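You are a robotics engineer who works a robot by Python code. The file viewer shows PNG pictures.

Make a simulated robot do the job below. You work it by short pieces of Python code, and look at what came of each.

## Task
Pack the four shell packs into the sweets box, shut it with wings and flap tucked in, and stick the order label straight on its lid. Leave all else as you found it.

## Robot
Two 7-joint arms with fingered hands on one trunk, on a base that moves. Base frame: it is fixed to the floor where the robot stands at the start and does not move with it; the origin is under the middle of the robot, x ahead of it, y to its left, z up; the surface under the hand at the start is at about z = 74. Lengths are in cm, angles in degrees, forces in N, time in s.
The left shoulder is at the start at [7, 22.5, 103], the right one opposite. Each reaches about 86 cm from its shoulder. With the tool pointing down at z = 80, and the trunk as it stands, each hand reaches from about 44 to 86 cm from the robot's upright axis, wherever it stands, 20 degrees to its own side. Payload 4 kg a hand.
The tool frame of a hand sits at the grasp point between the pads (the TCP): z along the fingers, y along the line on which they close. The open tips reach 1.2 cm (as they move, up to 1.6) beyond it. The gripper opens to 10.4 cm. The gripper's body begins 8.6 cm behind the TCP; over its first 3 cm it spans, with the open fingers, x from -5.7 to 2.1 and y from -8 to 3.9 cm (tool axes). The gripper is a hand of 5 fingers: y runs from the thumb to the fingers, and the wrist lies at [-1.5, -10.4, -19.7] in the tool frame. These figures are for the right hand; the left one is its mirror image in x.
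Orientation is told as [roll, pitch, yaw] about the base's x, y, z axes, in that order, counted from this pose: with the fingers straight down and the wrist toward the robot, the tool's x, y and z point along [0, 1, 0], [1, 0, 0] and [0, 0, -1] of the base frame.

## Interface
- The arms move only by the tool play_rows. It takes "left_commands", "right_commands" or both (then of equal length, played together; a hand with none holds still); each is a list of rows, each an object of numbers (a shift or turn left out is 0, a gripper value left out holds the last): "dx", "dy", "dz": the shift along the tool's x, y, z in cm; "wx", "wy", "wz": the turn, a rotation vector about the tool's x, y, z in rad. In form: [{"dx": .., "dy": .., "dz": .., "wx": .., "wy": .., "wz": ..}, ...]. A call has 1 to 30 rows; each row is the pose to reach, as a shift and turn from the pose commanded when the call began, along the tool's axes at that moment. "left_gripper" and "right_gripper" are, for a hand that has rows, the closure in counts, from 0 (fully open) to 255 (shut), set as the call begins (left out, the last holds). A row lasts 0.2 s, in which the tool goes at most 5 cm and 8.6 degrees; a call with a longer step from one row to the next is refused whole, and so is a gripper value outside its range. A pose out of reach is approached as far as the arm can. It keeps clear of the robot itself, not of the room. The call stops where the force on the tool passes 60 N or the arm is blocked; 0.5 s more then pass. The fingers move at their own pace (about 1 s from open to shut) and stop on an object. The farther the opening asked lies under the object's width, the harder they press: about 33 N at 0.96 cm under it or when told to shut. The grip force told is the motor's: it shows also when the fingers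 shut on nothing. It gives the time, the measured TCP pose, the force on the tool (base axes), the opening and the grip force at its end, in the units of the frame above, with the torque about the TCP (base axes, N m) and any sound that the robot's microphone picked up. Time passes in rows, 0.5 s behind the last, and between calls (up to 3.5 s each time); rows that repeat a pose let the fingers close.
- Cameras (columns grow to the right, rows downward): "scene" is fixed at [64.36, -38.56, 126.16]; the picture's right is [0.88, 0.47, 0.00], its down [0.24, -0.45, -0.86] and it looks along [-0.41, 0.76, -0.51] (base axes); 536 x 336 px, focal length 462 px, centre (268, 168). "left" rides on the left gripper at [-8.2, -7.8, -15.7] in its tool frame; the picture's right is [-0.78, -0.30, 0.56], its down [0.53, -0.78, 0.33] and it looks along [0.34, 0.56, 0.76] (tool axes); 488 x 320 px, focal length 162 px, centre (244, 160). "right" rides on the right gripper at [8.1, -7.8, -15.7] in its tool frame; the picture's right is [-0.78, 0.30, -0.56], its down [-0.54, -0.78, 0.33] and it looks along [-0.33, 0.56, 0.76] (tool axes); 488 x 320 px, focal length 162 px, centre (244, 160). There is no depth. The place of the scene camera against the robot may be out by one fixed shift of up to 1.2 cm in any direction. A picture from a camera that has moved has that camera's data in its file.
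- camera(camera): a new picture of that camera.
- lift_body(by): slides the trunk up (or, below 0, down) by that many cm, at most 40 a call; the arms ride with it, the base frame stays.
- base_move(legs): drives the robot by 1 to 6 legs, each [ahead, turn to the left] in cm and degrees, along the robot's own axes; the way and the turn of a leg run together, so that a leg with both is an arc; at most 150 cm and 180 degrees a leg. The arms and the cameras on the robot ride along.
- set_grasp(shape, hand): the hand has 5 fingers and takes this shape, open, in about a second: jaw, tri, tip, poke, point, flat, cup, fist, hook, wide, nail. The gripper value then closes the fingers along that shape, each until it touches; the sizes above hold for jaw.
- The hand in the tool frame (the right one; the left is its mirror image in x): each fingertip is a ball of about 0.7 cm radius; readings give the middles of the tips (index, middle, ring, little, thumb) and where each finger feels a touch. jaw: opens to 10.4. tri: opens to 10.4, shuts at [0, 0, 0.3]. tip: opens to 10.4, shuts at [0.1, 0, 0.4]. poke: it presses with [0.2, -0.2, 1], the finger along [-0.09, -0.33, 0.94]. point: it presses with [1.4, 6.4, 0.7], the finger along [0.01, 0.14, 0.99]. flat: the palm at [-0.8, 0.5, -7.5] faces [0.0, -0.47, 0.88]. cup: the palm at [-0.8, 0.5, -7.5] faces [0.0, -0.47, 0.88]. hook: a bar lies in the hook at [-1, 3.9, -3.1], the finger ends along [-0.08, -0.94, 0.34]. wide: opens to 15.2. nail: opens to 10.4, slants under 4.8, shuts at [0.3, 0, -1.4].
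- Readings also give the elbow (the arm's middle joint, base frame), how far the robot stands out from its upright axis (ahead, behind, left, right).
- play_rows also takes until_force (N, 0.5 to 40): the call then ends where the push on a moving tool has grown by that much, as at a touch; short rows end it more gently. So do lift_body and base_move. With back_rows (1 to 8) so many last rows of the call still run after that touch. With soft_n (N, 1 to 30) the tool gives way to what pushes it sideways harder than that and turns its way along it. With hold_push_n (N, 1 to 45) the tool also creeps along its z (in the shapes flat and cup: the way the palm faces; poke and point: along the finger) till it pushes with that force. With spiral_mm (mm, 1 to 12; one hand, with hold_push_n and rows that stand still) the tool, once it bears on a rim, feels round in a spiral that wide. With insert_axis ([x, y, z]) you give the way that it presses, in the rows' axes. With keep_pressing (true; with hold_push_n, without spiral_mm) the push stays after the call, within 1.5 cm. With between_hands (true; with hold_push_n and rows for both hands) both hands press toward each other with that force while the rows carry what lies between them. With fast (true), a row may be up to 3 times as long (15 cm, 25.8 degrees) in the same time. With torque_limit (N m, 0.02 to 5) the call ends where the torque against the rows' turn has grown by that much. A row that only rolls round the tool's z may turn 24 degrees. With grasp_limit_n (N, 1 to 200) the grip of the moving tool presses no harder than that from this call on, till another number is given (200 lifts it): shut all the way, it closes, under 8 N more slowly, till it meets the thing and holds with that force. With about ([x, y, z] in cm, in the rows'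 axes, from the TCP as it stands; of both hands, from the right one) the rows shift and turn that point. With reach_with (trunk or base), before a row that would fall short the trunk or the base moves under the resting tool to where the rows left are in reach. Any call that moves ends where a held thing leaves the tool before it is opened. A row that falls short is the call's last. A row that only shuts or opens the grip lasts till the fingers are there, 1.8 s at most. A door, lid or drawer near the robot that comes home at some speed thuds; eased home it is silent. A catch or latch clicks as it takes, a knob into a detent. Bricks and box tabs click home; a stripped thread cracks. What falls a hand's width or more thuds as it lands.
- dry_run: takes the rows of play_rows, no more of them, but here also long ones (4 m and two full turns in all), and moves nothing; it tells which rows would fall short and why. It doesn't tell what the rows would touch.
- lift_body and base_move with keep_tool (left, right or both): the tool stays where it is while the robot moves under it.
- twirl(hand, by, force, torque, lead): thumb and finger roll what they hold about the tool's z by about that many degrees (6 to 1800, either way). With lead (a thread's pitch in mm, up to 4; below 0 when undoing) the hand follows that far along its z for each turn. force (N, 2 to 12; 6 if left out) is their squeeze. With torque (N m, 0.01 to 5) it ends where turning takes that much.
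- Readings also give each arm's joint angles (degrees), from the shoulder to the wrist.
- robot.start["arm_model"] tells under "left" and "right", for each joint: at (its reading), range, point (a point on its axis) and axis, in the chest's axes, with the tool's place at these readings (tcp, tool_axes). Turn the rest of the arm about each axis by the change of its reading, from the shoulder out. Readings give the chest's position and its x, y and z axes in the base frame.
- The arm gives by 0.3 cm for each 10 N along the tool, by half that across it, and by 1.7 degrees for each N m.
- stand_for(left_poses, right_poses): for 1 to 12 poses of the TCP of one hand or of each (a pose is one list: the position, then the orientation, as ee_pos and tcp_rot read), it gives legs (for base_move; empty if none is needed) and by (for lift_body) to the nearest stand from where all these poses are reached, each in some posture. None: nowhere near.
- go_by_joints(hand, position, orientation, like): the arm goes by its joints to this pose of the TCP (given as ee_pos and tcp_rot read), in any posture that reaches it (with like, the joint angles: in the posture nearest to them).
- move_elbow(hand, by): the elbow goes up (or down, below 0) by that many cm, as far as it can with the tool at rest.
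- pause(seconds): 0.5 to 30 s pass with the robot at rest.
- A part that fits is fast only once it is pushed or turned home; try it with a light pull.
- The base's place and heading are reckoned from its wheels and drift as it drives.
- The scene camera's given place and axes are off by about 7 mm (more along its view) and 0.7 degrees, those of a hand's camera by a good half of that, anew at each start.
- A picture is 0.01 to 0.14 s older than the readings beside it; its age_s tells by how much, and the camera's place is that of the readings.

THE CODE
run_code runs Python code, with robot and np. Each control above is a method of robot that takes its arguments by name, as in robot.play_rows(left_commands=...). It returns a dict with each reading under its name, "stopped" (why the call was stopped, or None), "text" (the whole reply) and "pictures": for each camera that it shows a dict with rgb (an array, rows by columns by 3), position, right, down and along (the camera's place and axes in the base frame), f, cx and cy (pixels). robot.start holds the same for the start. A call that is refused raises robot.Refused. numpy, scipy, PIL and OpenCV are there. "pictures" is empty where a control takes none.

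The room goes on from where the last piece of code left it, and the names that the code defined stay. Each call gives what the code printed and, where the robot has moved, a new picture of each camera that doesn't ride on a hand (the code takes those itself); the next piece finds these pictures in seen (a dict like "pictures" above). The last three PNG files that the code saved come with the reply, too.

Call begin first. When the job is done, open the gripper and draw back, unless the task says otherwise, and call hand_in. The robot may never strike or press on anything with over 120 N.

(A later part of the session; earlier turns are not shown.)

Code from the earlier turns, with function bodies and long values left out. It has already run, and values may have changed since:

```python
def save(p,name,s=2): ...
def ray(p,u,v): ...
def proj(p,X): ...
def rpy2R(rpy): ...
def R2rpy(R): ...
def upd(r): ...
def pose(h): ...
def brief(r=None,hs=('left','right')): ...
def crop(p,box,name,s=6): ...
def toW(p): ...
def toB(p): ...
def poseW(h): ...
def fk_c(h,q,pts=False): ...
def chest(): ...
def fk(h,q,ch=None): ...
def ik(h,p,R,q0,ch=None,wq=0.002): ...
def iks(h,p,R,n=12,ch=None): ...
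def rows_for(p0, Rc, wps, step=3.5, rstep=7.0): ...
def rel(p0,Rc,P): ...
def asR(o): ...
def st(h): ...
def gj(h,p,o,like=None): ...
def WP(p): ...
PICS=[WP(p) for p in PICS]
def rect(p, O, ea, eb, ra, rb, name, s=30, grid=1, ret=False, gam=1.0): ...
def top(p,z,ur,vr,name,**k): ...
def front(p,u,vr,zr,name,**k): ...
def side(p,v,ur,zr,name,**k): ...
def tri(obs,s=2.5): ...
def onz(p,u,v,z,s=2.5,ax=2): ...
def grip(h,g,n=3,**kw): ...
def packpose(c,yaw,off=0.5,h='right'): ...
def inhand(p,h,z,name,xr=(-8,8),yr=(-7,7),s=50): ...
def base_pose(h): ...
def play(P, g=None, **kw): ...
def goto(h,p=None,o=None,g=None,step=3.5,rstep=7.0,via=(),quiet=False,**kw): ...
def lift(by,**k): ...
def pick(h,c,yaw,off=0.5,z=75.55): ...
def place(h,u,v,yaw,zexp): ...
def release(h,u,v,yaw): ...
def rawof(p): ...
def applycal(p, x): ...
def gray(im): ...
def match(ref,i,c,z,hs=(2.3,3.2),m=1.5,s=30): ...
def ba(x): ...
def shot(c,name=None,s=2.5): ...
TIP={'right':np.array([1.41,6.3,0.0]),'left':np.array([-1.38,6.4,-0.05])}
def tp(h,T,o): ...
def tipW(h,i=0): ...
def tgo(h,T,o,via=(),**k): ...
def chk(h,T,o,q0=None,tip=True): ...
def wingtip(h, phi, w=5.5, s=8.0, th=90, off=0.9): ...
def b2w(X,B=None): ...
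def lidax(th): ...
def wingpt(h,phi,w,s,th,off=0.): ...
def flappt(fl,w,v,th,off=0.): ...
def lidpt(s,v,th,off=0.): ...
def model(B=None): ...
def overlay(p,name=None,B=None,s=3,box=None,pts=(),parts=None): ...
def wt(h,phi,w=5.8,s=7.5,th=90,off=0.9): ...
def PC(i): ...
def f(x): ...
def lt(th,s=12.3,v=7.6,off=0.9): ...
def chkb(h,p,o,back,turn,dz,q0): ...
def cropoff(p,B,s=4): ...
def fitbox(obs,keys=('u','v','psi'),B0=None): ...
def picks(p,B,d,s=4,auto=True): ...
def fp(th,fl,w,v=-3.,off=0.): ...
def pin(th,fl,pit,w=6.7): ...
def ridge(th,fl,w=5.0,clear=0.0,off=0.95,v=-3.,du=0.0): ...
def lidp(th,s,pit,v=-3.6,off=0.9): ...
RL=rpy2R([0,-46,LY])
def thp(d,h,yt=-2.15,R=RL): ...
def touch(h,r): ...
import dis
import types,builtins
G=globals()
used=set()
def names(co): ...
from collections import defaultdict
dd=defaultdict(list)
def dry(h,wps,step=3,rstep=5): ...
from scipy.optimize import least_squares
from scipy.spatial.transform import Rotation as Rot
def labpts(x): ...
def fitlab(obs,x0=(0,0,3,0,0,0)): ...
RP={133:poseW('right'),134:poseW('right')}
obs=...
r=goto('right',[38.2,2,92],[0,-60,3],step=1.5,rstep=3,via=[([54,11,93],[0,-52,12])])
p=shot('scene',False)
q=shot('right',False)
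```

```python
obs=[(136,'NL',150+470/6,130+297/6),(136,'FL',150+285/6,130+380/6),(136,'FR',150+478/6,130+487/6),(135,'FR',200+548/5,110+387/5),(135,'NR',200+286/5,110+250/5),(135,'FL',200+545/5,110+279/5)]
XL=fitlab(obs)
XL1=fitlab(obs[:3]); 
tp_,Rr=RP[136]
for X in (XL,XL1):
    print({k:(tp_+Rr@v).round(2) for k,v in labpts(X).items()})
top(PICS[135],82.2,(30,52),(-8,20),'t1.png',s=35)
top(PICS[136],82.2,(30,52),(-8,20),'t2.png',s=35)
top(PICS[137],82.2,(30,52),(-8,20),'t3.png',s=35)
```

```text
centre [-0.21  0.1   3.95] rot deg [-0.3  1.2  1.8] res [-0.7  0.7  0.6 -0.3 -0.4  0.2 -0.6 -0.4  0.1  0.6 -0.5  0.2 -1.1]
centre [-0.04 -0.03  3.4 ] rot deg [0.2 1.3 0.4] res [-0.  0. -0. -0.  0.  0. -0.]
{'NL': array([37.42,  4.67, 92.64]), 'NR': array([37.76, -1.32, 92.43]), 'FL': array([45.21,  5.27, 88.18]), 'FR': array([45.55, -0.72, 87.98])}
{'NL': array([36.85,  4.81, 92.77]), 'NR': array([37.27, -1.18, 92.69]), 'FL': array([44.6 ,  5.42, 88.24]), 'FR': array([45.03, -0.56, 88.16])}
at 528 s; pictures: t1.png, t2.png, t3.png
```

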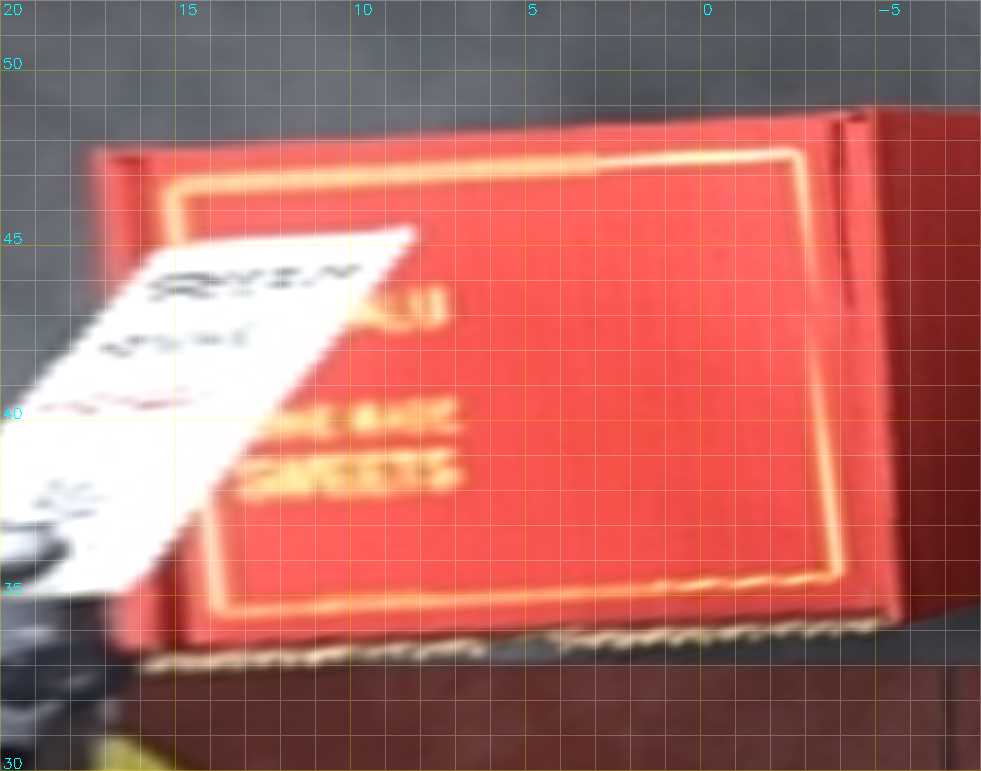

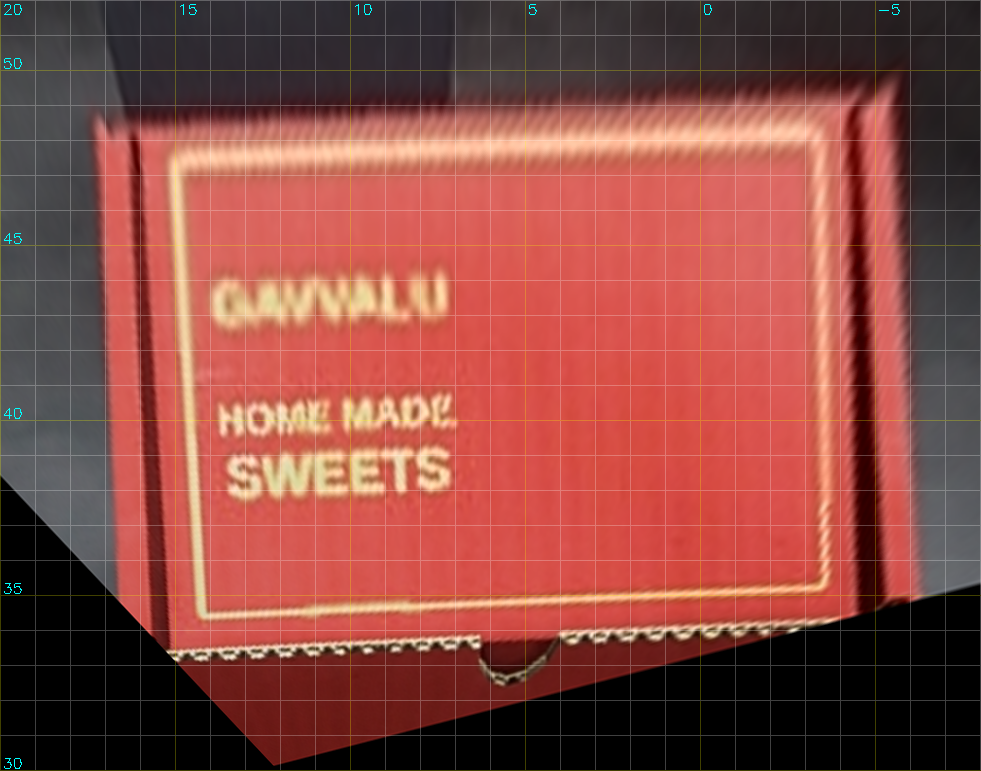

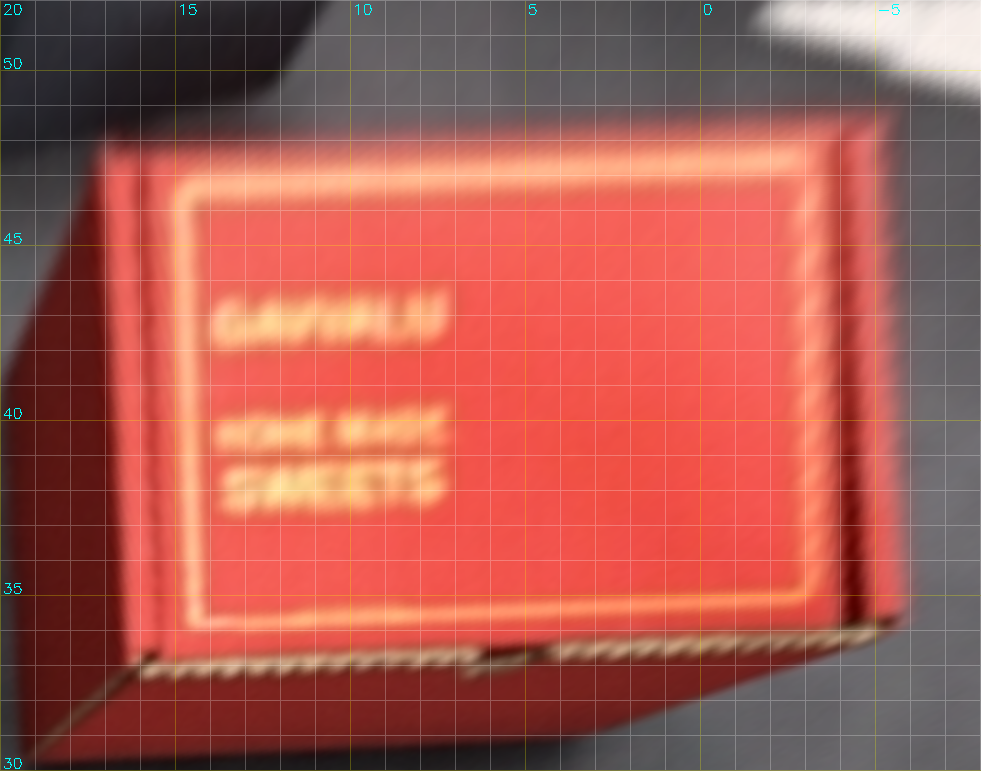

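```python
tp_,Rr=RP[135]
for nm,(a,b) in dict(IP=(233,225),IPbot=(233,250),mcp=(115,215),mcpbot=(115,235),thenar=(60,205),mid=(322,212)).items():
    X=onz(PICS[135],200+a/5,110+b/5,2.0 if nm!='mid' else 1.1,s=1,ax=1)
    print(nm,np.round(X-tp_,2), np.round(Rr.T@(X-tp_),2))
crop(PICS[137],(300,0,488,100),'l.png',6)
print(TIP)
print(chk('left',[44.7,1.9,83.2],[0,-12,-89]))
print(chk('left',[44.7,1.9,88],[0,-12,-89]))
st('left')
```

```text
IP [-2.42 -0.01 -0.76] [ 0.13 -1.87 -1.71]
IPbot [-2.44 -0.01 -1.66] [ 0.13 -2.66 -1.28]
mcp [-6.15 -0.01 -0.64] [ 0.33 -3.62 -5.  ]
mcpbot [-6.19 -0.01 -1.36] [ 0.34 -4.26 -4.67]
thenar [-7.89 -0.01 -0.39] [ 0.43 -4.27 -6.63]
mid [ 0.5  -0.91  0.37] [-0.93  0.54  0.21]
{'right': array([1.43, 6.31, 0.04]), 'left': array([-1.4 ,  6.35,  0.  ])}
left [44.7, 1.9, 83.2] [0, -12, -89] [ 42.  11. -34.  56.  76. -73. -76.] 0.0 elbow [ 18.  33. 101.] wrist [47. 22. 99.]
[ 41.54  10.76 -33.84  55.73  76.15 -72.52 -76.01]
left [44.7, 1.9, 88] [0, -12, -89] [ 43.  14. -35.  64.  77. -75. -68.] 0.0 elbow [ 19.  34. 102.] wrist [ 47.  22. 104.]
[ 43.33  13.61 -35.2   63.62  77.4  -75.1  -68.39]
left W [35.76 30.   94.05] [  0.1 -15.  -30. ] F [-0.6  0.7 -0.1] w 9.07 g 0.1 q [  4  64 -20 124  48 -41  16] stop None
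at 528 s; pictures: l.png
```

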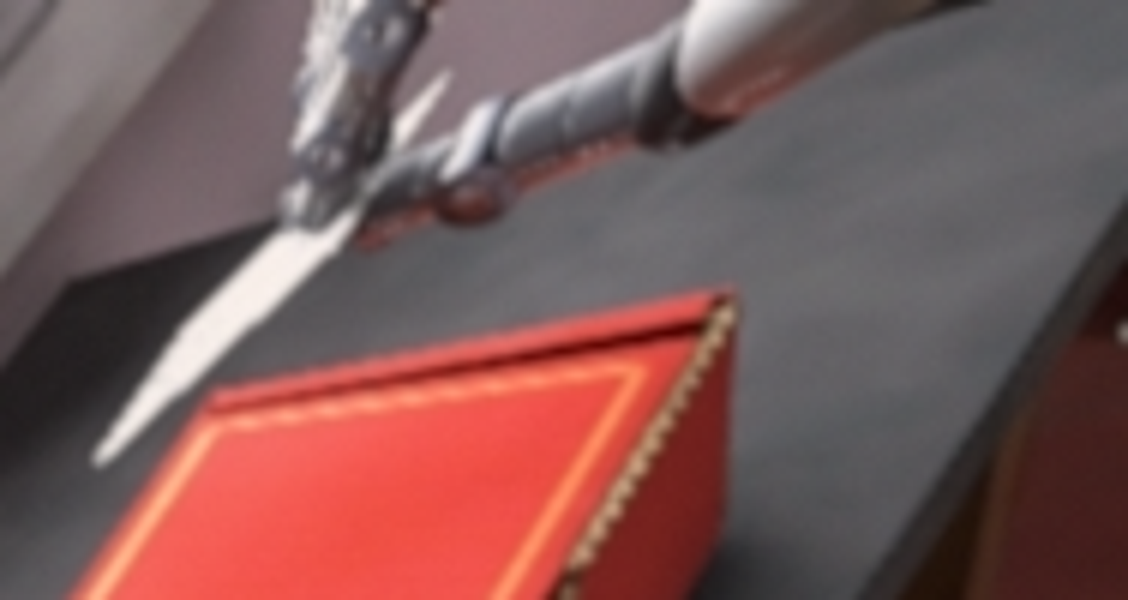

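```python
r=goto('right',[39.1,1.8,87.2],[0,-60,2.2],step=0.8,rstep=3)
touch('right',r)
upd(robot.set_grasp(shape='point',hand='left'))
oL=[0,-12,-89]
TL=lambda T,o=oL: np.array(T,float)-rpy2R(o)@TIP['left']
print(dry('left',[(TL([44,18,94],[0,-14,-60]),[0,-14,-60]),(TL([46,9,91]),oL),(TL([44.8,2,87]),oL),(TL([44.8,2,83]),oL)]))
```

```text
right W [38.91  1.87 87.35] [ -0.4 -60.    2.6] F [-1.  -0.2 -0.5] w 0.37 g 6.0 q [  8  19 -60  96 -86 -57 102] stop None
right_fingertips: [[0.84, 0.56, 0.26], [-0.94, 0.54, 0.2], [-2.55, -0.43, -6.6], [-3.74, -0.52, -6.98], [-0.09, -0.71, 0.17]]
right_touch: [[0.87, -0.04, 0.28], [-0.89, -0.02, 0.2], -, -, [-0.08, -0.07, 0.17]]
every row is in reach | left fingertips at the last pose, as now bent (base frame): [[41.4, 17.6, 82.8], [40.7, 25.9, 86.5], [41.9, 26.7, 87.2], [42.9, 27.3, 87.4], [39.7, 20.6, 84.9]]
at 532 s; pictures: scene
```

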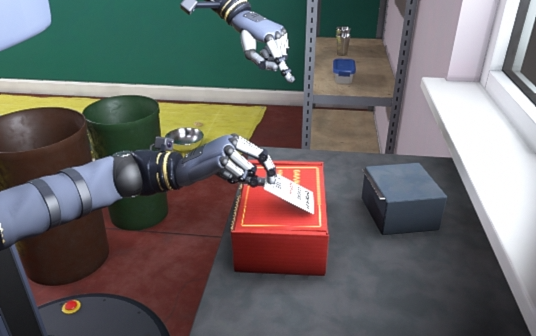

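```python
r=goto('left',TL([46.5,8,90]),oL,step=2.5,rstep=6,via=[(TL([44,18,95],[0,-14,-60]),[0,-14,-60])])
touch('left',r)
p=shot('scene',False); q=shot('right',False); l=shot('left','l.png')
for i in (-3,-2,-1): RP[len(PICS)+i]=poseW('right')
crop(q,(150,130,330,280),'r.png',6)
crop(p,(220,140,350,250),'c.png',8)
```

```text
left W [47.9  14.08 88.61] [  0.3 -12.1 -89. ] F [-0.7  0.2  0.4] w 0.0 g 0.1 q [ 50  24 -46  61  93 -73 -72] stop None
left_fingertips: [[-1.37, 5.89, 0.25], [1.03, -0.75, -5.79], [2.42, -0.88, -6.29], [3.73, -1.01, -6.67], [-1.69, 2.94, -2.65]]
pic 138 scene [ 46.53 -60.08 126.28]
pic 139 right [21.45  9.72 88.82]
pic 140 left [ 39.6   24.71 101.89]
at 535 s; pictures: scene, l.png, r.png, c.png
```

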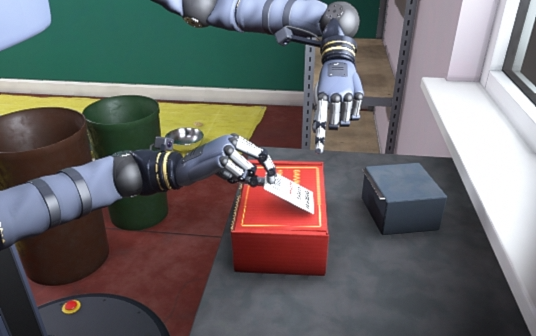

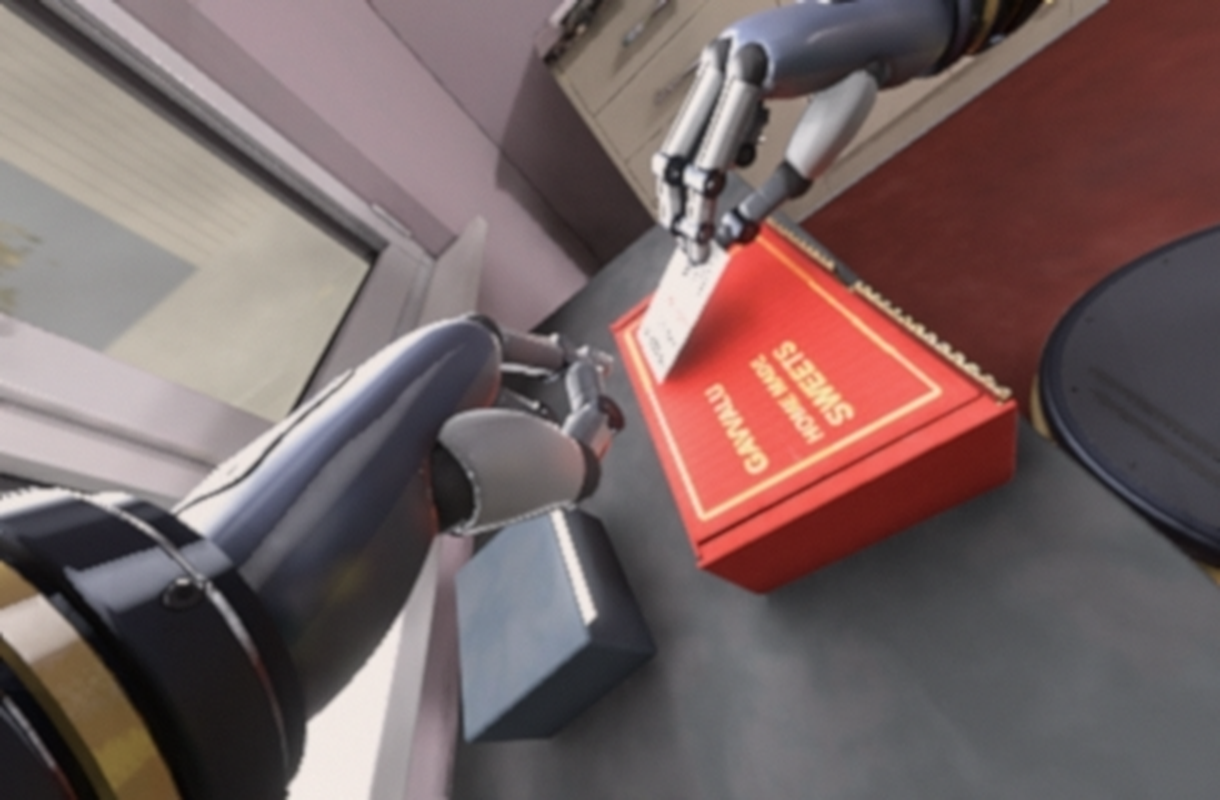

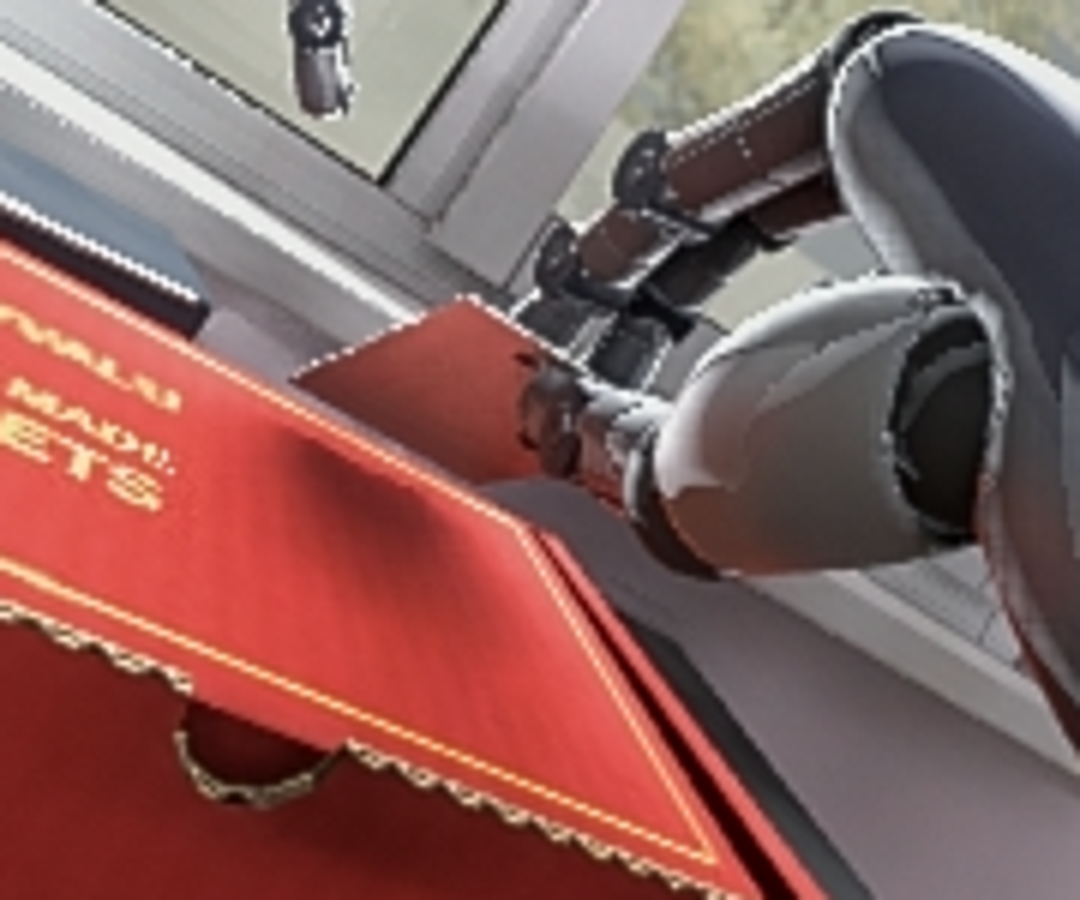

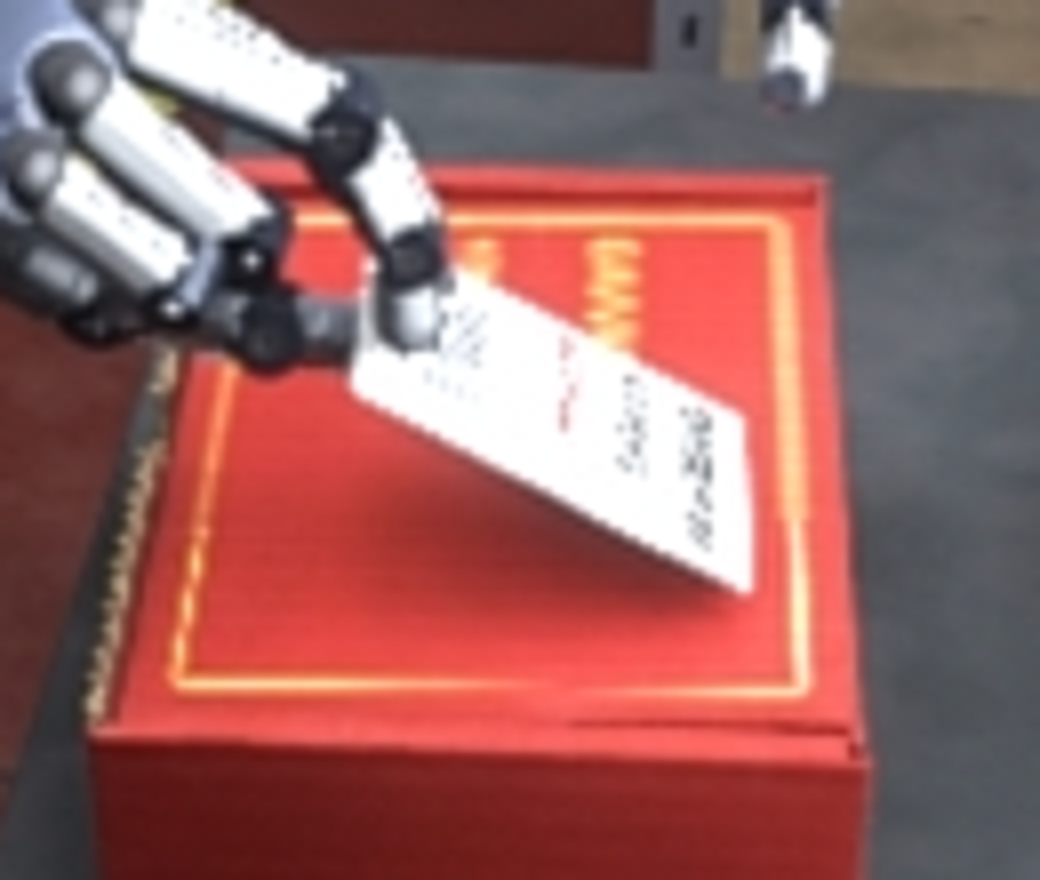

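```python
crop(PICS[140],(235,75,315,165),'l.png',10)
FLp=tri([(138,220+745/8,140+418/8),(139,150+289/6,130+380/6),(140,660/2.5,383/2.5)],s=1)
FRp=tri([(138,220+753/8,140+595/8),(139,150+478/6,130+487/6),(140,638/2.5,332/2.5)],s=1)
print(FLp,FRp)
c1=tri([(138,220+806/8,140+690/8),(139,150+523/6,130+522/6),(140,626/2.5,329/2.5)],s=1)
c2=tri([(138,220+778/8,140+220/8),(140,703/2.5,518/2.5)],s=1)
c3=tri([(138,220+175/8,140+684/8),(139,150+714/6,130+860/6)],s=1)
print(c1,c2,c3)
```

```text
(array([46.08,  5.19, 83.14]), [0.12, 0.19, 0.24]) (array([46.39, -0.92, 83.06]), [0.18, 0.1, 0.22])
(array([47.51, -3.13, 82.51]), [0.18, 0.16, 0.25]) (array([46.61, 14.98, 82.27]), [0.05, 0.05]) (array([35.52, -3.75, 82.06]), [0.0, 0.0])
at 535 s; pictures: l.png
```

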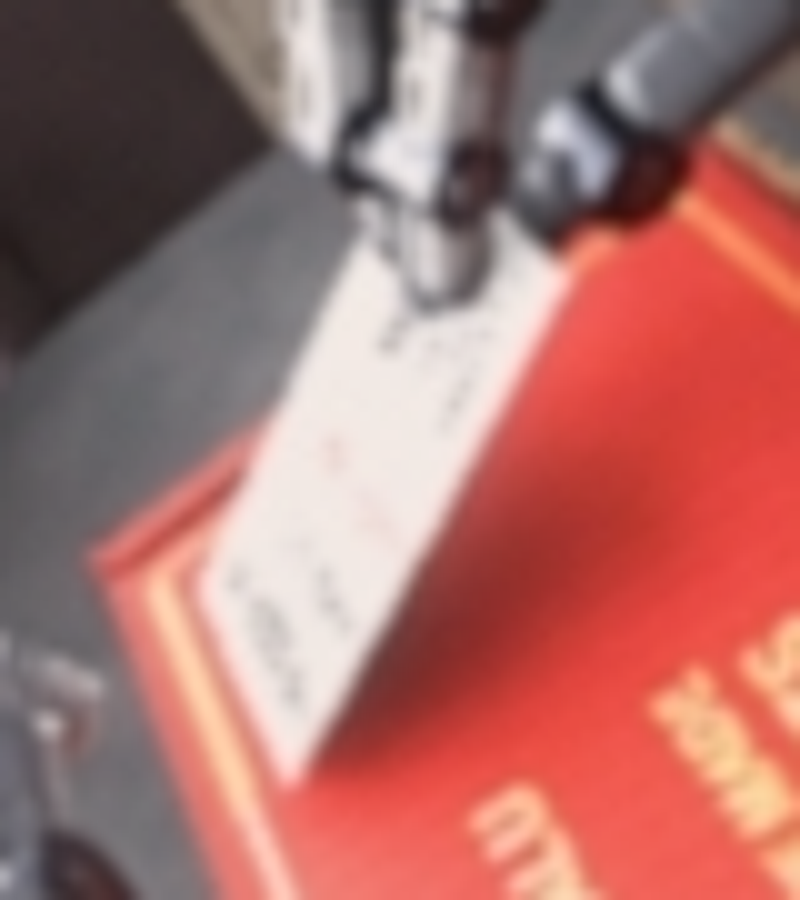

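```python
def arcp(t): 
    t=np.radians(t); d=8.46*np.cos(t)
    return np.array([45.78-d+0.19, 2.12-d*np.sin(np.radians(2.8))+0.05, 82.38+8.46*np.sin(t)-0.15])
print(arcp(30.1),arcp(23),arcp(16))
r=goto('right',arcp(22),[0,-61,2.2],step=0.25,rstep=1,via=[(arcp(30.1)+[0,0,0.4],[0,-60,2.2]),(arcp(30.1),[0,-60,2.2]),(arcp(26),[0,-60.5,2.2])])
touch('right',r)
p=shot('scene',False); q=shot('right',False); l=shot('left',False)
crop(q,(150,130,330,280),'r.png',5)
crop(p,(220,140,350,250),'c.png',7)
crop(l,(235,75,335,175),'l.png',8)
```

```text
[38.65  1.81 86.47] [38.18  1.79 85.54] [37.84  1.77 84.56]
right W [38.05  1.86 85.49] [ -0.2 -61.    2.5] F [ 0.2 -0.5  0.3] w 0.26 g 5.9 q [  8  19 -62  92 -90 -59 107] stop None
right_fingertips: [[0.85, 0.55, 0.31], [-0.94, 0.54, 0.2], [-2.55, -0.43, -6.6], [-3.74, -0.52, -6.98], [0.07, -0.65, 0.16]]
right_touch: [[0.87, 0.0, 0.44], [-0.97, -0.06, 0.35], -, -, [-0.04, -0.05, 0.1]]
pic 141 scene [ 46.53 -60.08 126.28]
pic 142 right [20.52  9.52 86.64]
pic 143 left [ 39.62  24.66 101.88]
at 537 s; pictures: scene, r.png, c.png, l.png
```

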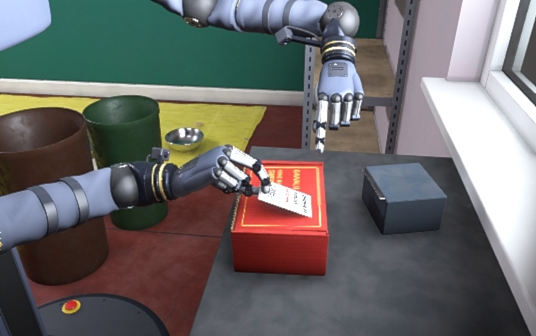

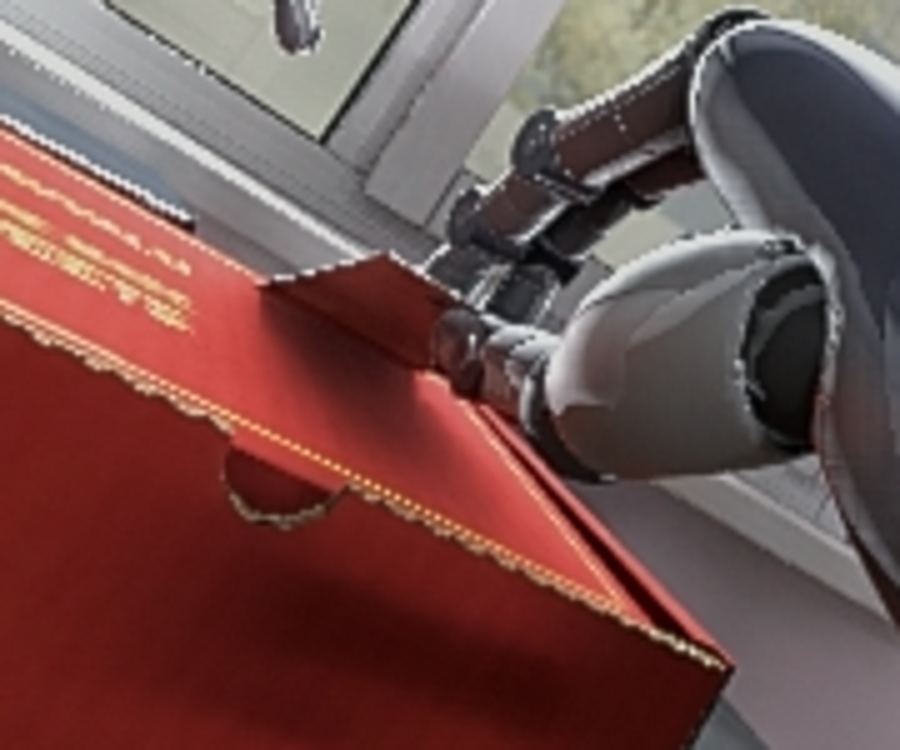

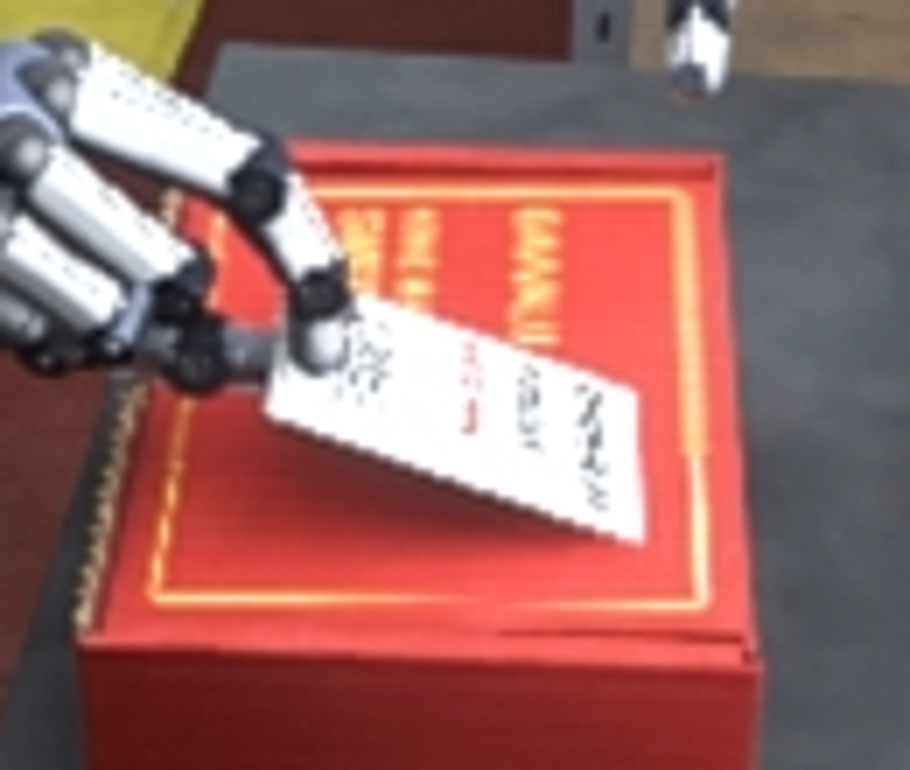

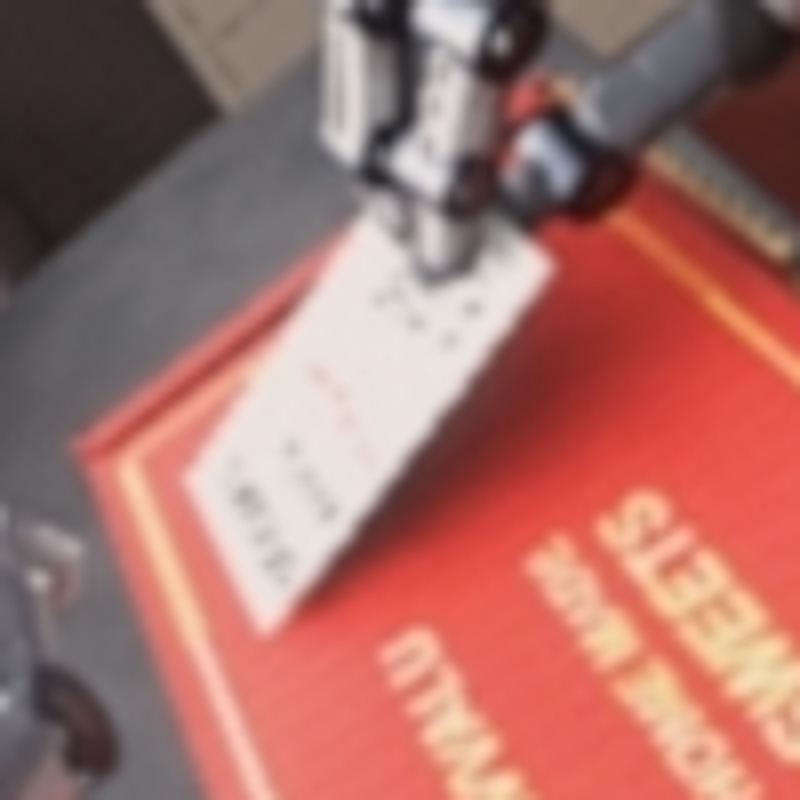

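```python
r=goto('right',arcp(16),[0,-61,2.2],step=0.2,rstep=1,via=[(arcp(19),[0,-61,2.2])],until_force=3)
touch('right',r)
r=goto('left',TL([44.75,2.1,85.3]),oL,g=0,step=1.2,via=[(TL([45.2,2.1,88]),oL)])
touch('left',r); print(tipW('left',0),tipW('left',4))
p=shot('scene',False); q=shot('right',False); l=shot('left',False)
crop(q,(150,130,330,280),'r.png',5)
crop(p,(220,140,350,250),'c.png',7)
crop(l,(195,75,335,215),'l.png',6)
```

```text
right W [37.67  1.92 84.66] [ -0.2 -61.    2.4] F [ 0.1  0.5 -0.2] w 0.23 g 6.0 q [  8  18 -62  91 -91 -60 109] stop None
right_fingertips: [[0.85, 0.55, 0.31], [-0.94, 0.54, 0.2], [-2.55, -0.43, -6.6], [-3.74, -0.52, -6.98], [0.07, -0.65, 0.16]]
right_touch: [[0.75, -0.06, 0.4], [-0.86, 0.05, 0.38], -, -, [-0.02, -0.16, 0.2]]
left W [46.05  8.33 83.79] [  0.3 -12.1 -88.9] F [-0.5  0.2  0.1] w 0.0 g 0.1 q [ 47  18 -49  60  90 -66 -72] stop None
left_fingertips: [[-1.37, 5.89, 0.25], [1.03, -0.75, -5.79], [2.42, -0.88, -6.29], [3.73, -1.01, -6.67], [-1.69, 2.94, -2.65]]
[44.8   2.49 84.77] [44.39  5.98 86.99]
pic 144 scene [ 46.53 -60.08 126.28]
pic 145 right [20.26  9.61 85.74]
pic 146 left [37.95 18.81 97.22]
at 541 s; pictures: scene, r.png, c.png, l.png
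```

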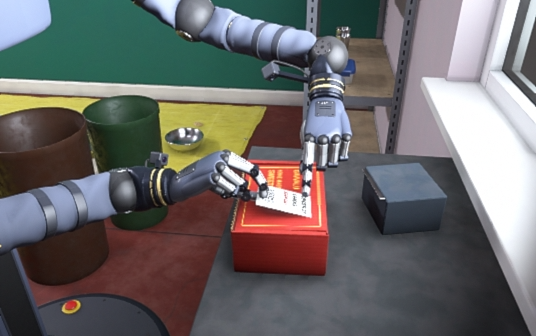

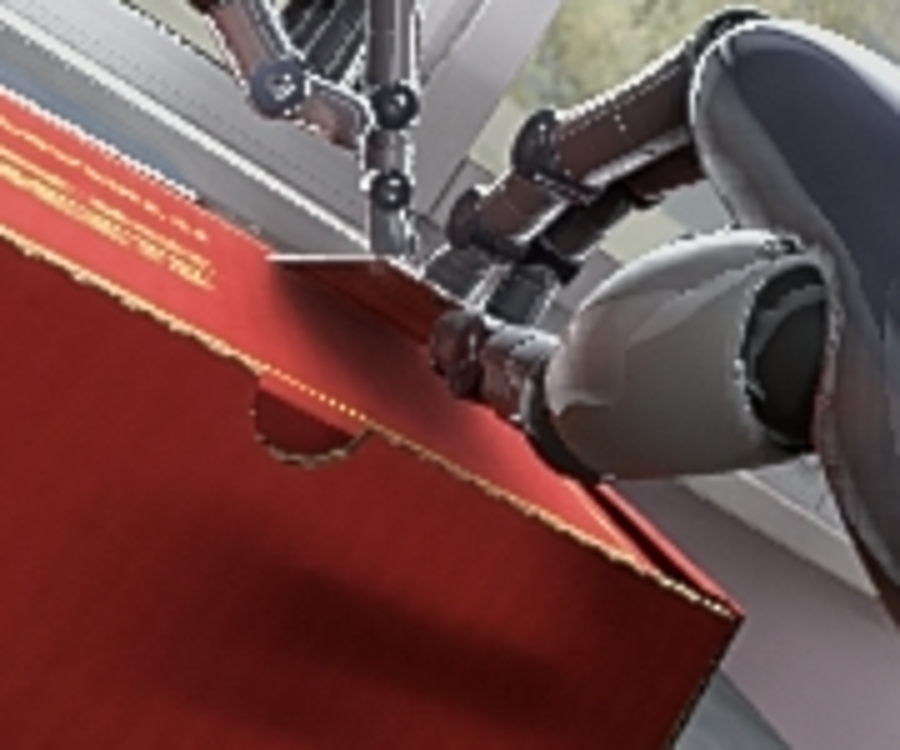

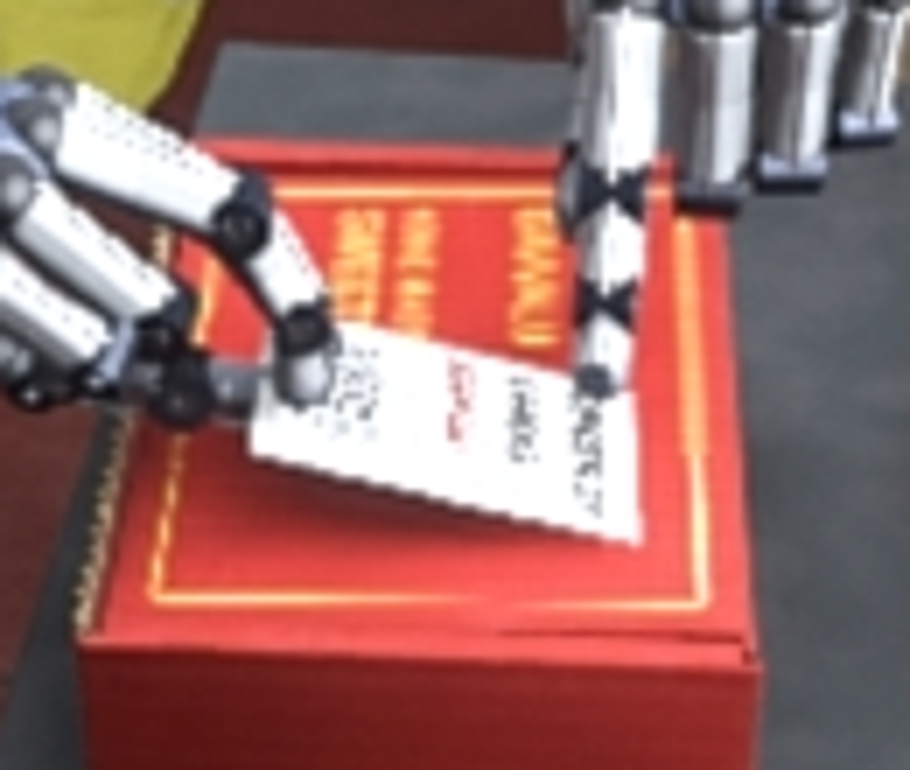

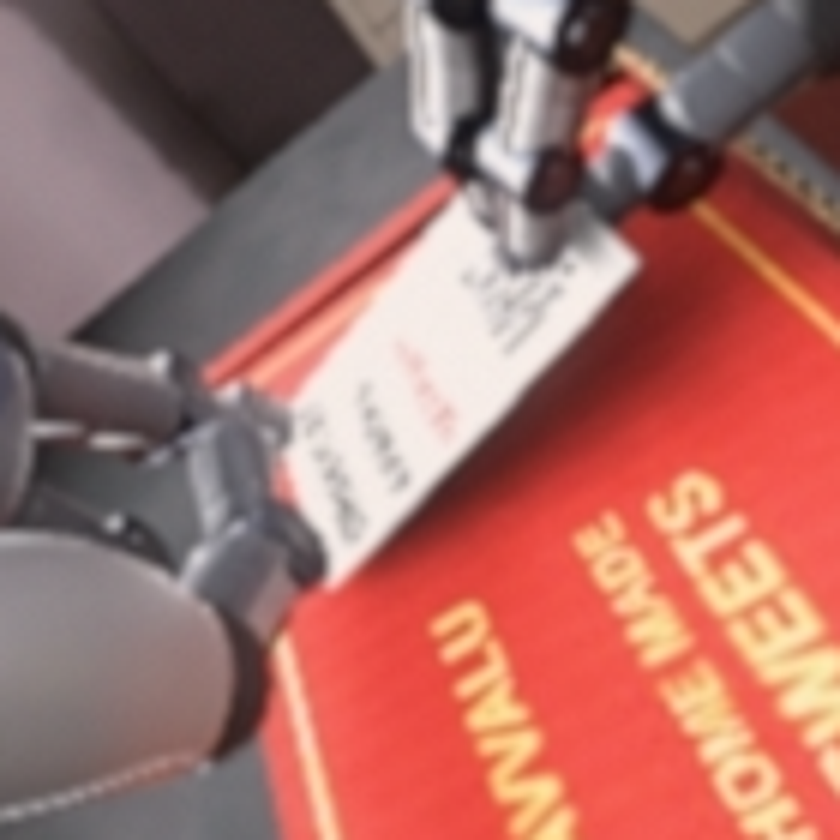

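```python
TIP['left']=np.array([-1.37,5.89,0.25])
r=goto('left',TL([44.8,2.1,83.9]),oL,step=0.3)
print(tipW('left',0))
r=goto('left',TL([44.8,2.1,83.0]),oL,step=0.06,until_force=1.5)
touch('left',r); print(tipW('left',0)); st('right'); touch('right',r)
p=shot('scene',False); l=shot('left',False)
crop(p,(220,140,350,250),'c.png',7)
crop(l,(195,75,335,215),'l.png',6)
```

```text
left W [46.19  7.84 82.89] [  0.2 -12.1 -88.9] F [0.1 0.6 0.2] w 0.0 g 0.1 q [ 47  17 -50  58  89 -65 -73] stop None
[44.93  2.   83.88]
left W [46.19  7.73 82.  ] [  0.2 -12.2 -88.9] F [-0.6  0.6  0.6] w 0.0 g 0.0 q [ 46  16 -49  56  90 -64 -75] stop None
left_fingertips: [[-1.46, 6.29, -0.01], [1.03, -0.75, -5.79], [2.42, -0.88, -6.29], [3.73, -1.01, -6.67], [-1.69, 2.94, -2.65]]
left_touch: [[-1.66, 6.1, 0.69], -, -, -, -]
[44.85  1.56 83.33]
right W [37.64  1.9  84.64] [ -0.2 -61.    2.5] F [0.5 0.3 0.8] w 0.23 g 5.8 q [  8  18 -62  91 -91 -60 109] stop None
right_fingertips: [[0.85, 0.55, 0.31], [-0.94, 0.54, 0.2], [-2.55, -0.43, -6.6], [-3.74, -0.52, -6.98], [0.07, -0.65, 0.16]]
right_touch: [[0.85, 0.01, 0.33], [-0.9, -0.01, 0.39], -, -, [0.02, -0.08, 0.1]]
pic 147 scene [ 46.53 -60.08 126.28]
pic 148 left [38.01 18.34 95.28]
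at 546 s; pictures: scene, c.png, l.png
```

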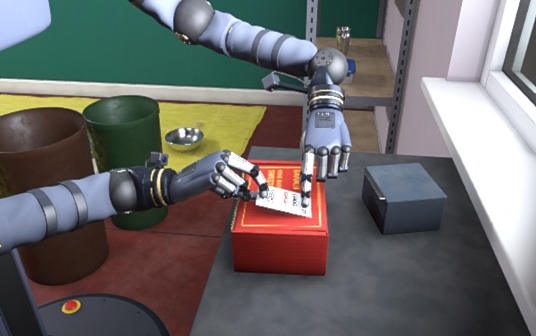

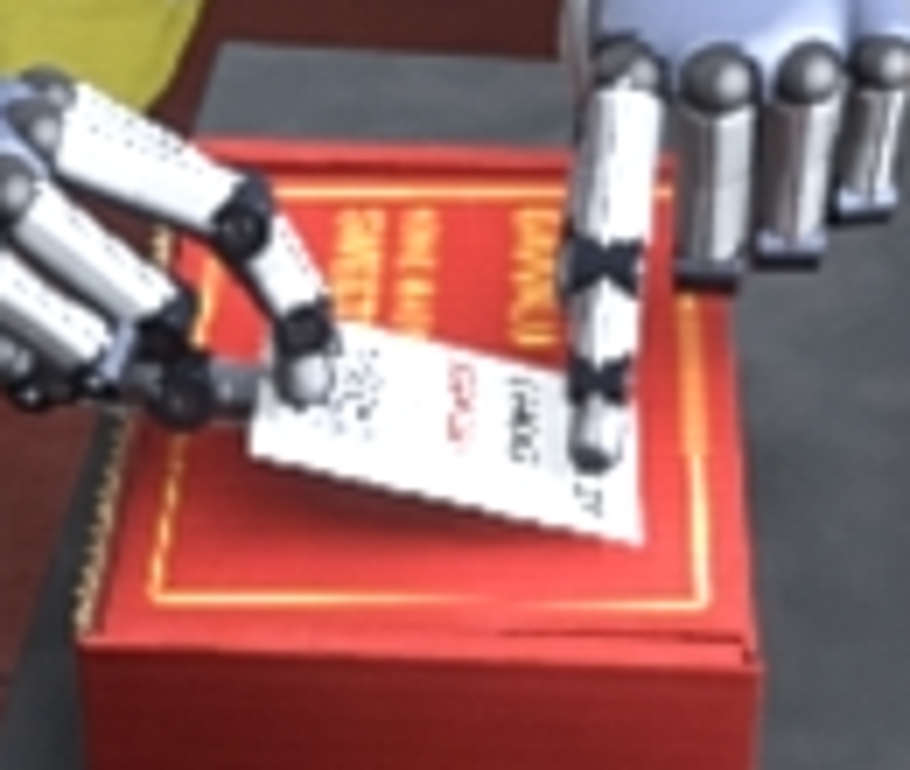

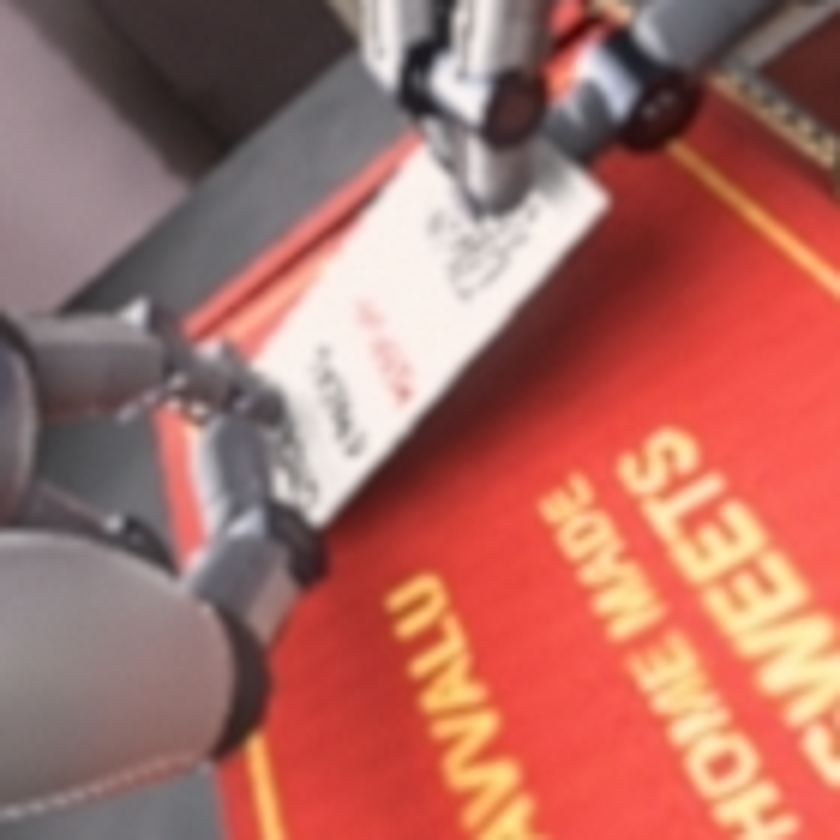

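```python
r=goto('left',TL([44.8,2.1,82.83]),oL,step=0.05,until_force=2.5)
r=robot.pause(seconds=1.0); upd(r); touch('left',r); st('left'); print(tipW('left',0))
r=grip('right',228,4)
touch('right',r); st('right'); st('left')
p=shot('scene',False); l=shot('left',False); q=shot('right',False)
crop(p,(220,140,350,250),'c.png',7)
crop(l,(195,75,335,215),'l.png',6)
crop(q,(150,130,330,280),'r.png',5)
```

```text
left W [46.19  7.78 81.83] [  0.3 -12.2 -89. ] F [-0.2  0.1  1.8] w 0.0 g 0.1 q [ 46  16 -49  55  90 -64 -75] stop None
left_fingertips: [[-1.34, 6.25, -0.12], [1.03, -0.75, -5.79], [2.42, -0.88, -6.29], [3.73, -1.01, -6.67], [-1.69, 2.94, -2.65]]
left_touch: [[-1.42, 6.17, 0.54], -, -, -, -]
left W [46.19  7.76 81.8 ] [  0.2 -12.2 -88.9] F [ 1.3 -1.6  1. ] w 9.62 g 0.0 q [ 46  16 -49  55  90 -64 -75] stop None
[44.97  1.65 83.23]
right_fingertips: [[0.83, 1.02, 0.31], [-0.88, 0.97, 0.24], [-2.55, -0.43, -6.6], [-3.74, -0.52, -6.98], [-0.12, -1.07, 0.29]]
right W [37.65  1.9  84.64] [ -0.2 -61.    2.5] F [-0.1 -0.5  0. ] w 0.83 g 0.0 q [  8  18 -62  91 -91 -60 109] stop None
left W [46.19  7.76 81.79] [  0.2 -12.2 -88.9] F [0.5 0.6 1.1] w 9.62 g 0.0 q [ 46  16 -49  55  90 -64 -75] stop None
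pic 149 scene [ 46.53 -60.08 126.28]
pic 150 left [38.01 18.38 95.09]
pic 151 right [20.28  9.61 85.72]
at 549 s; pictures: scene, c.png, l.png, r.png
```

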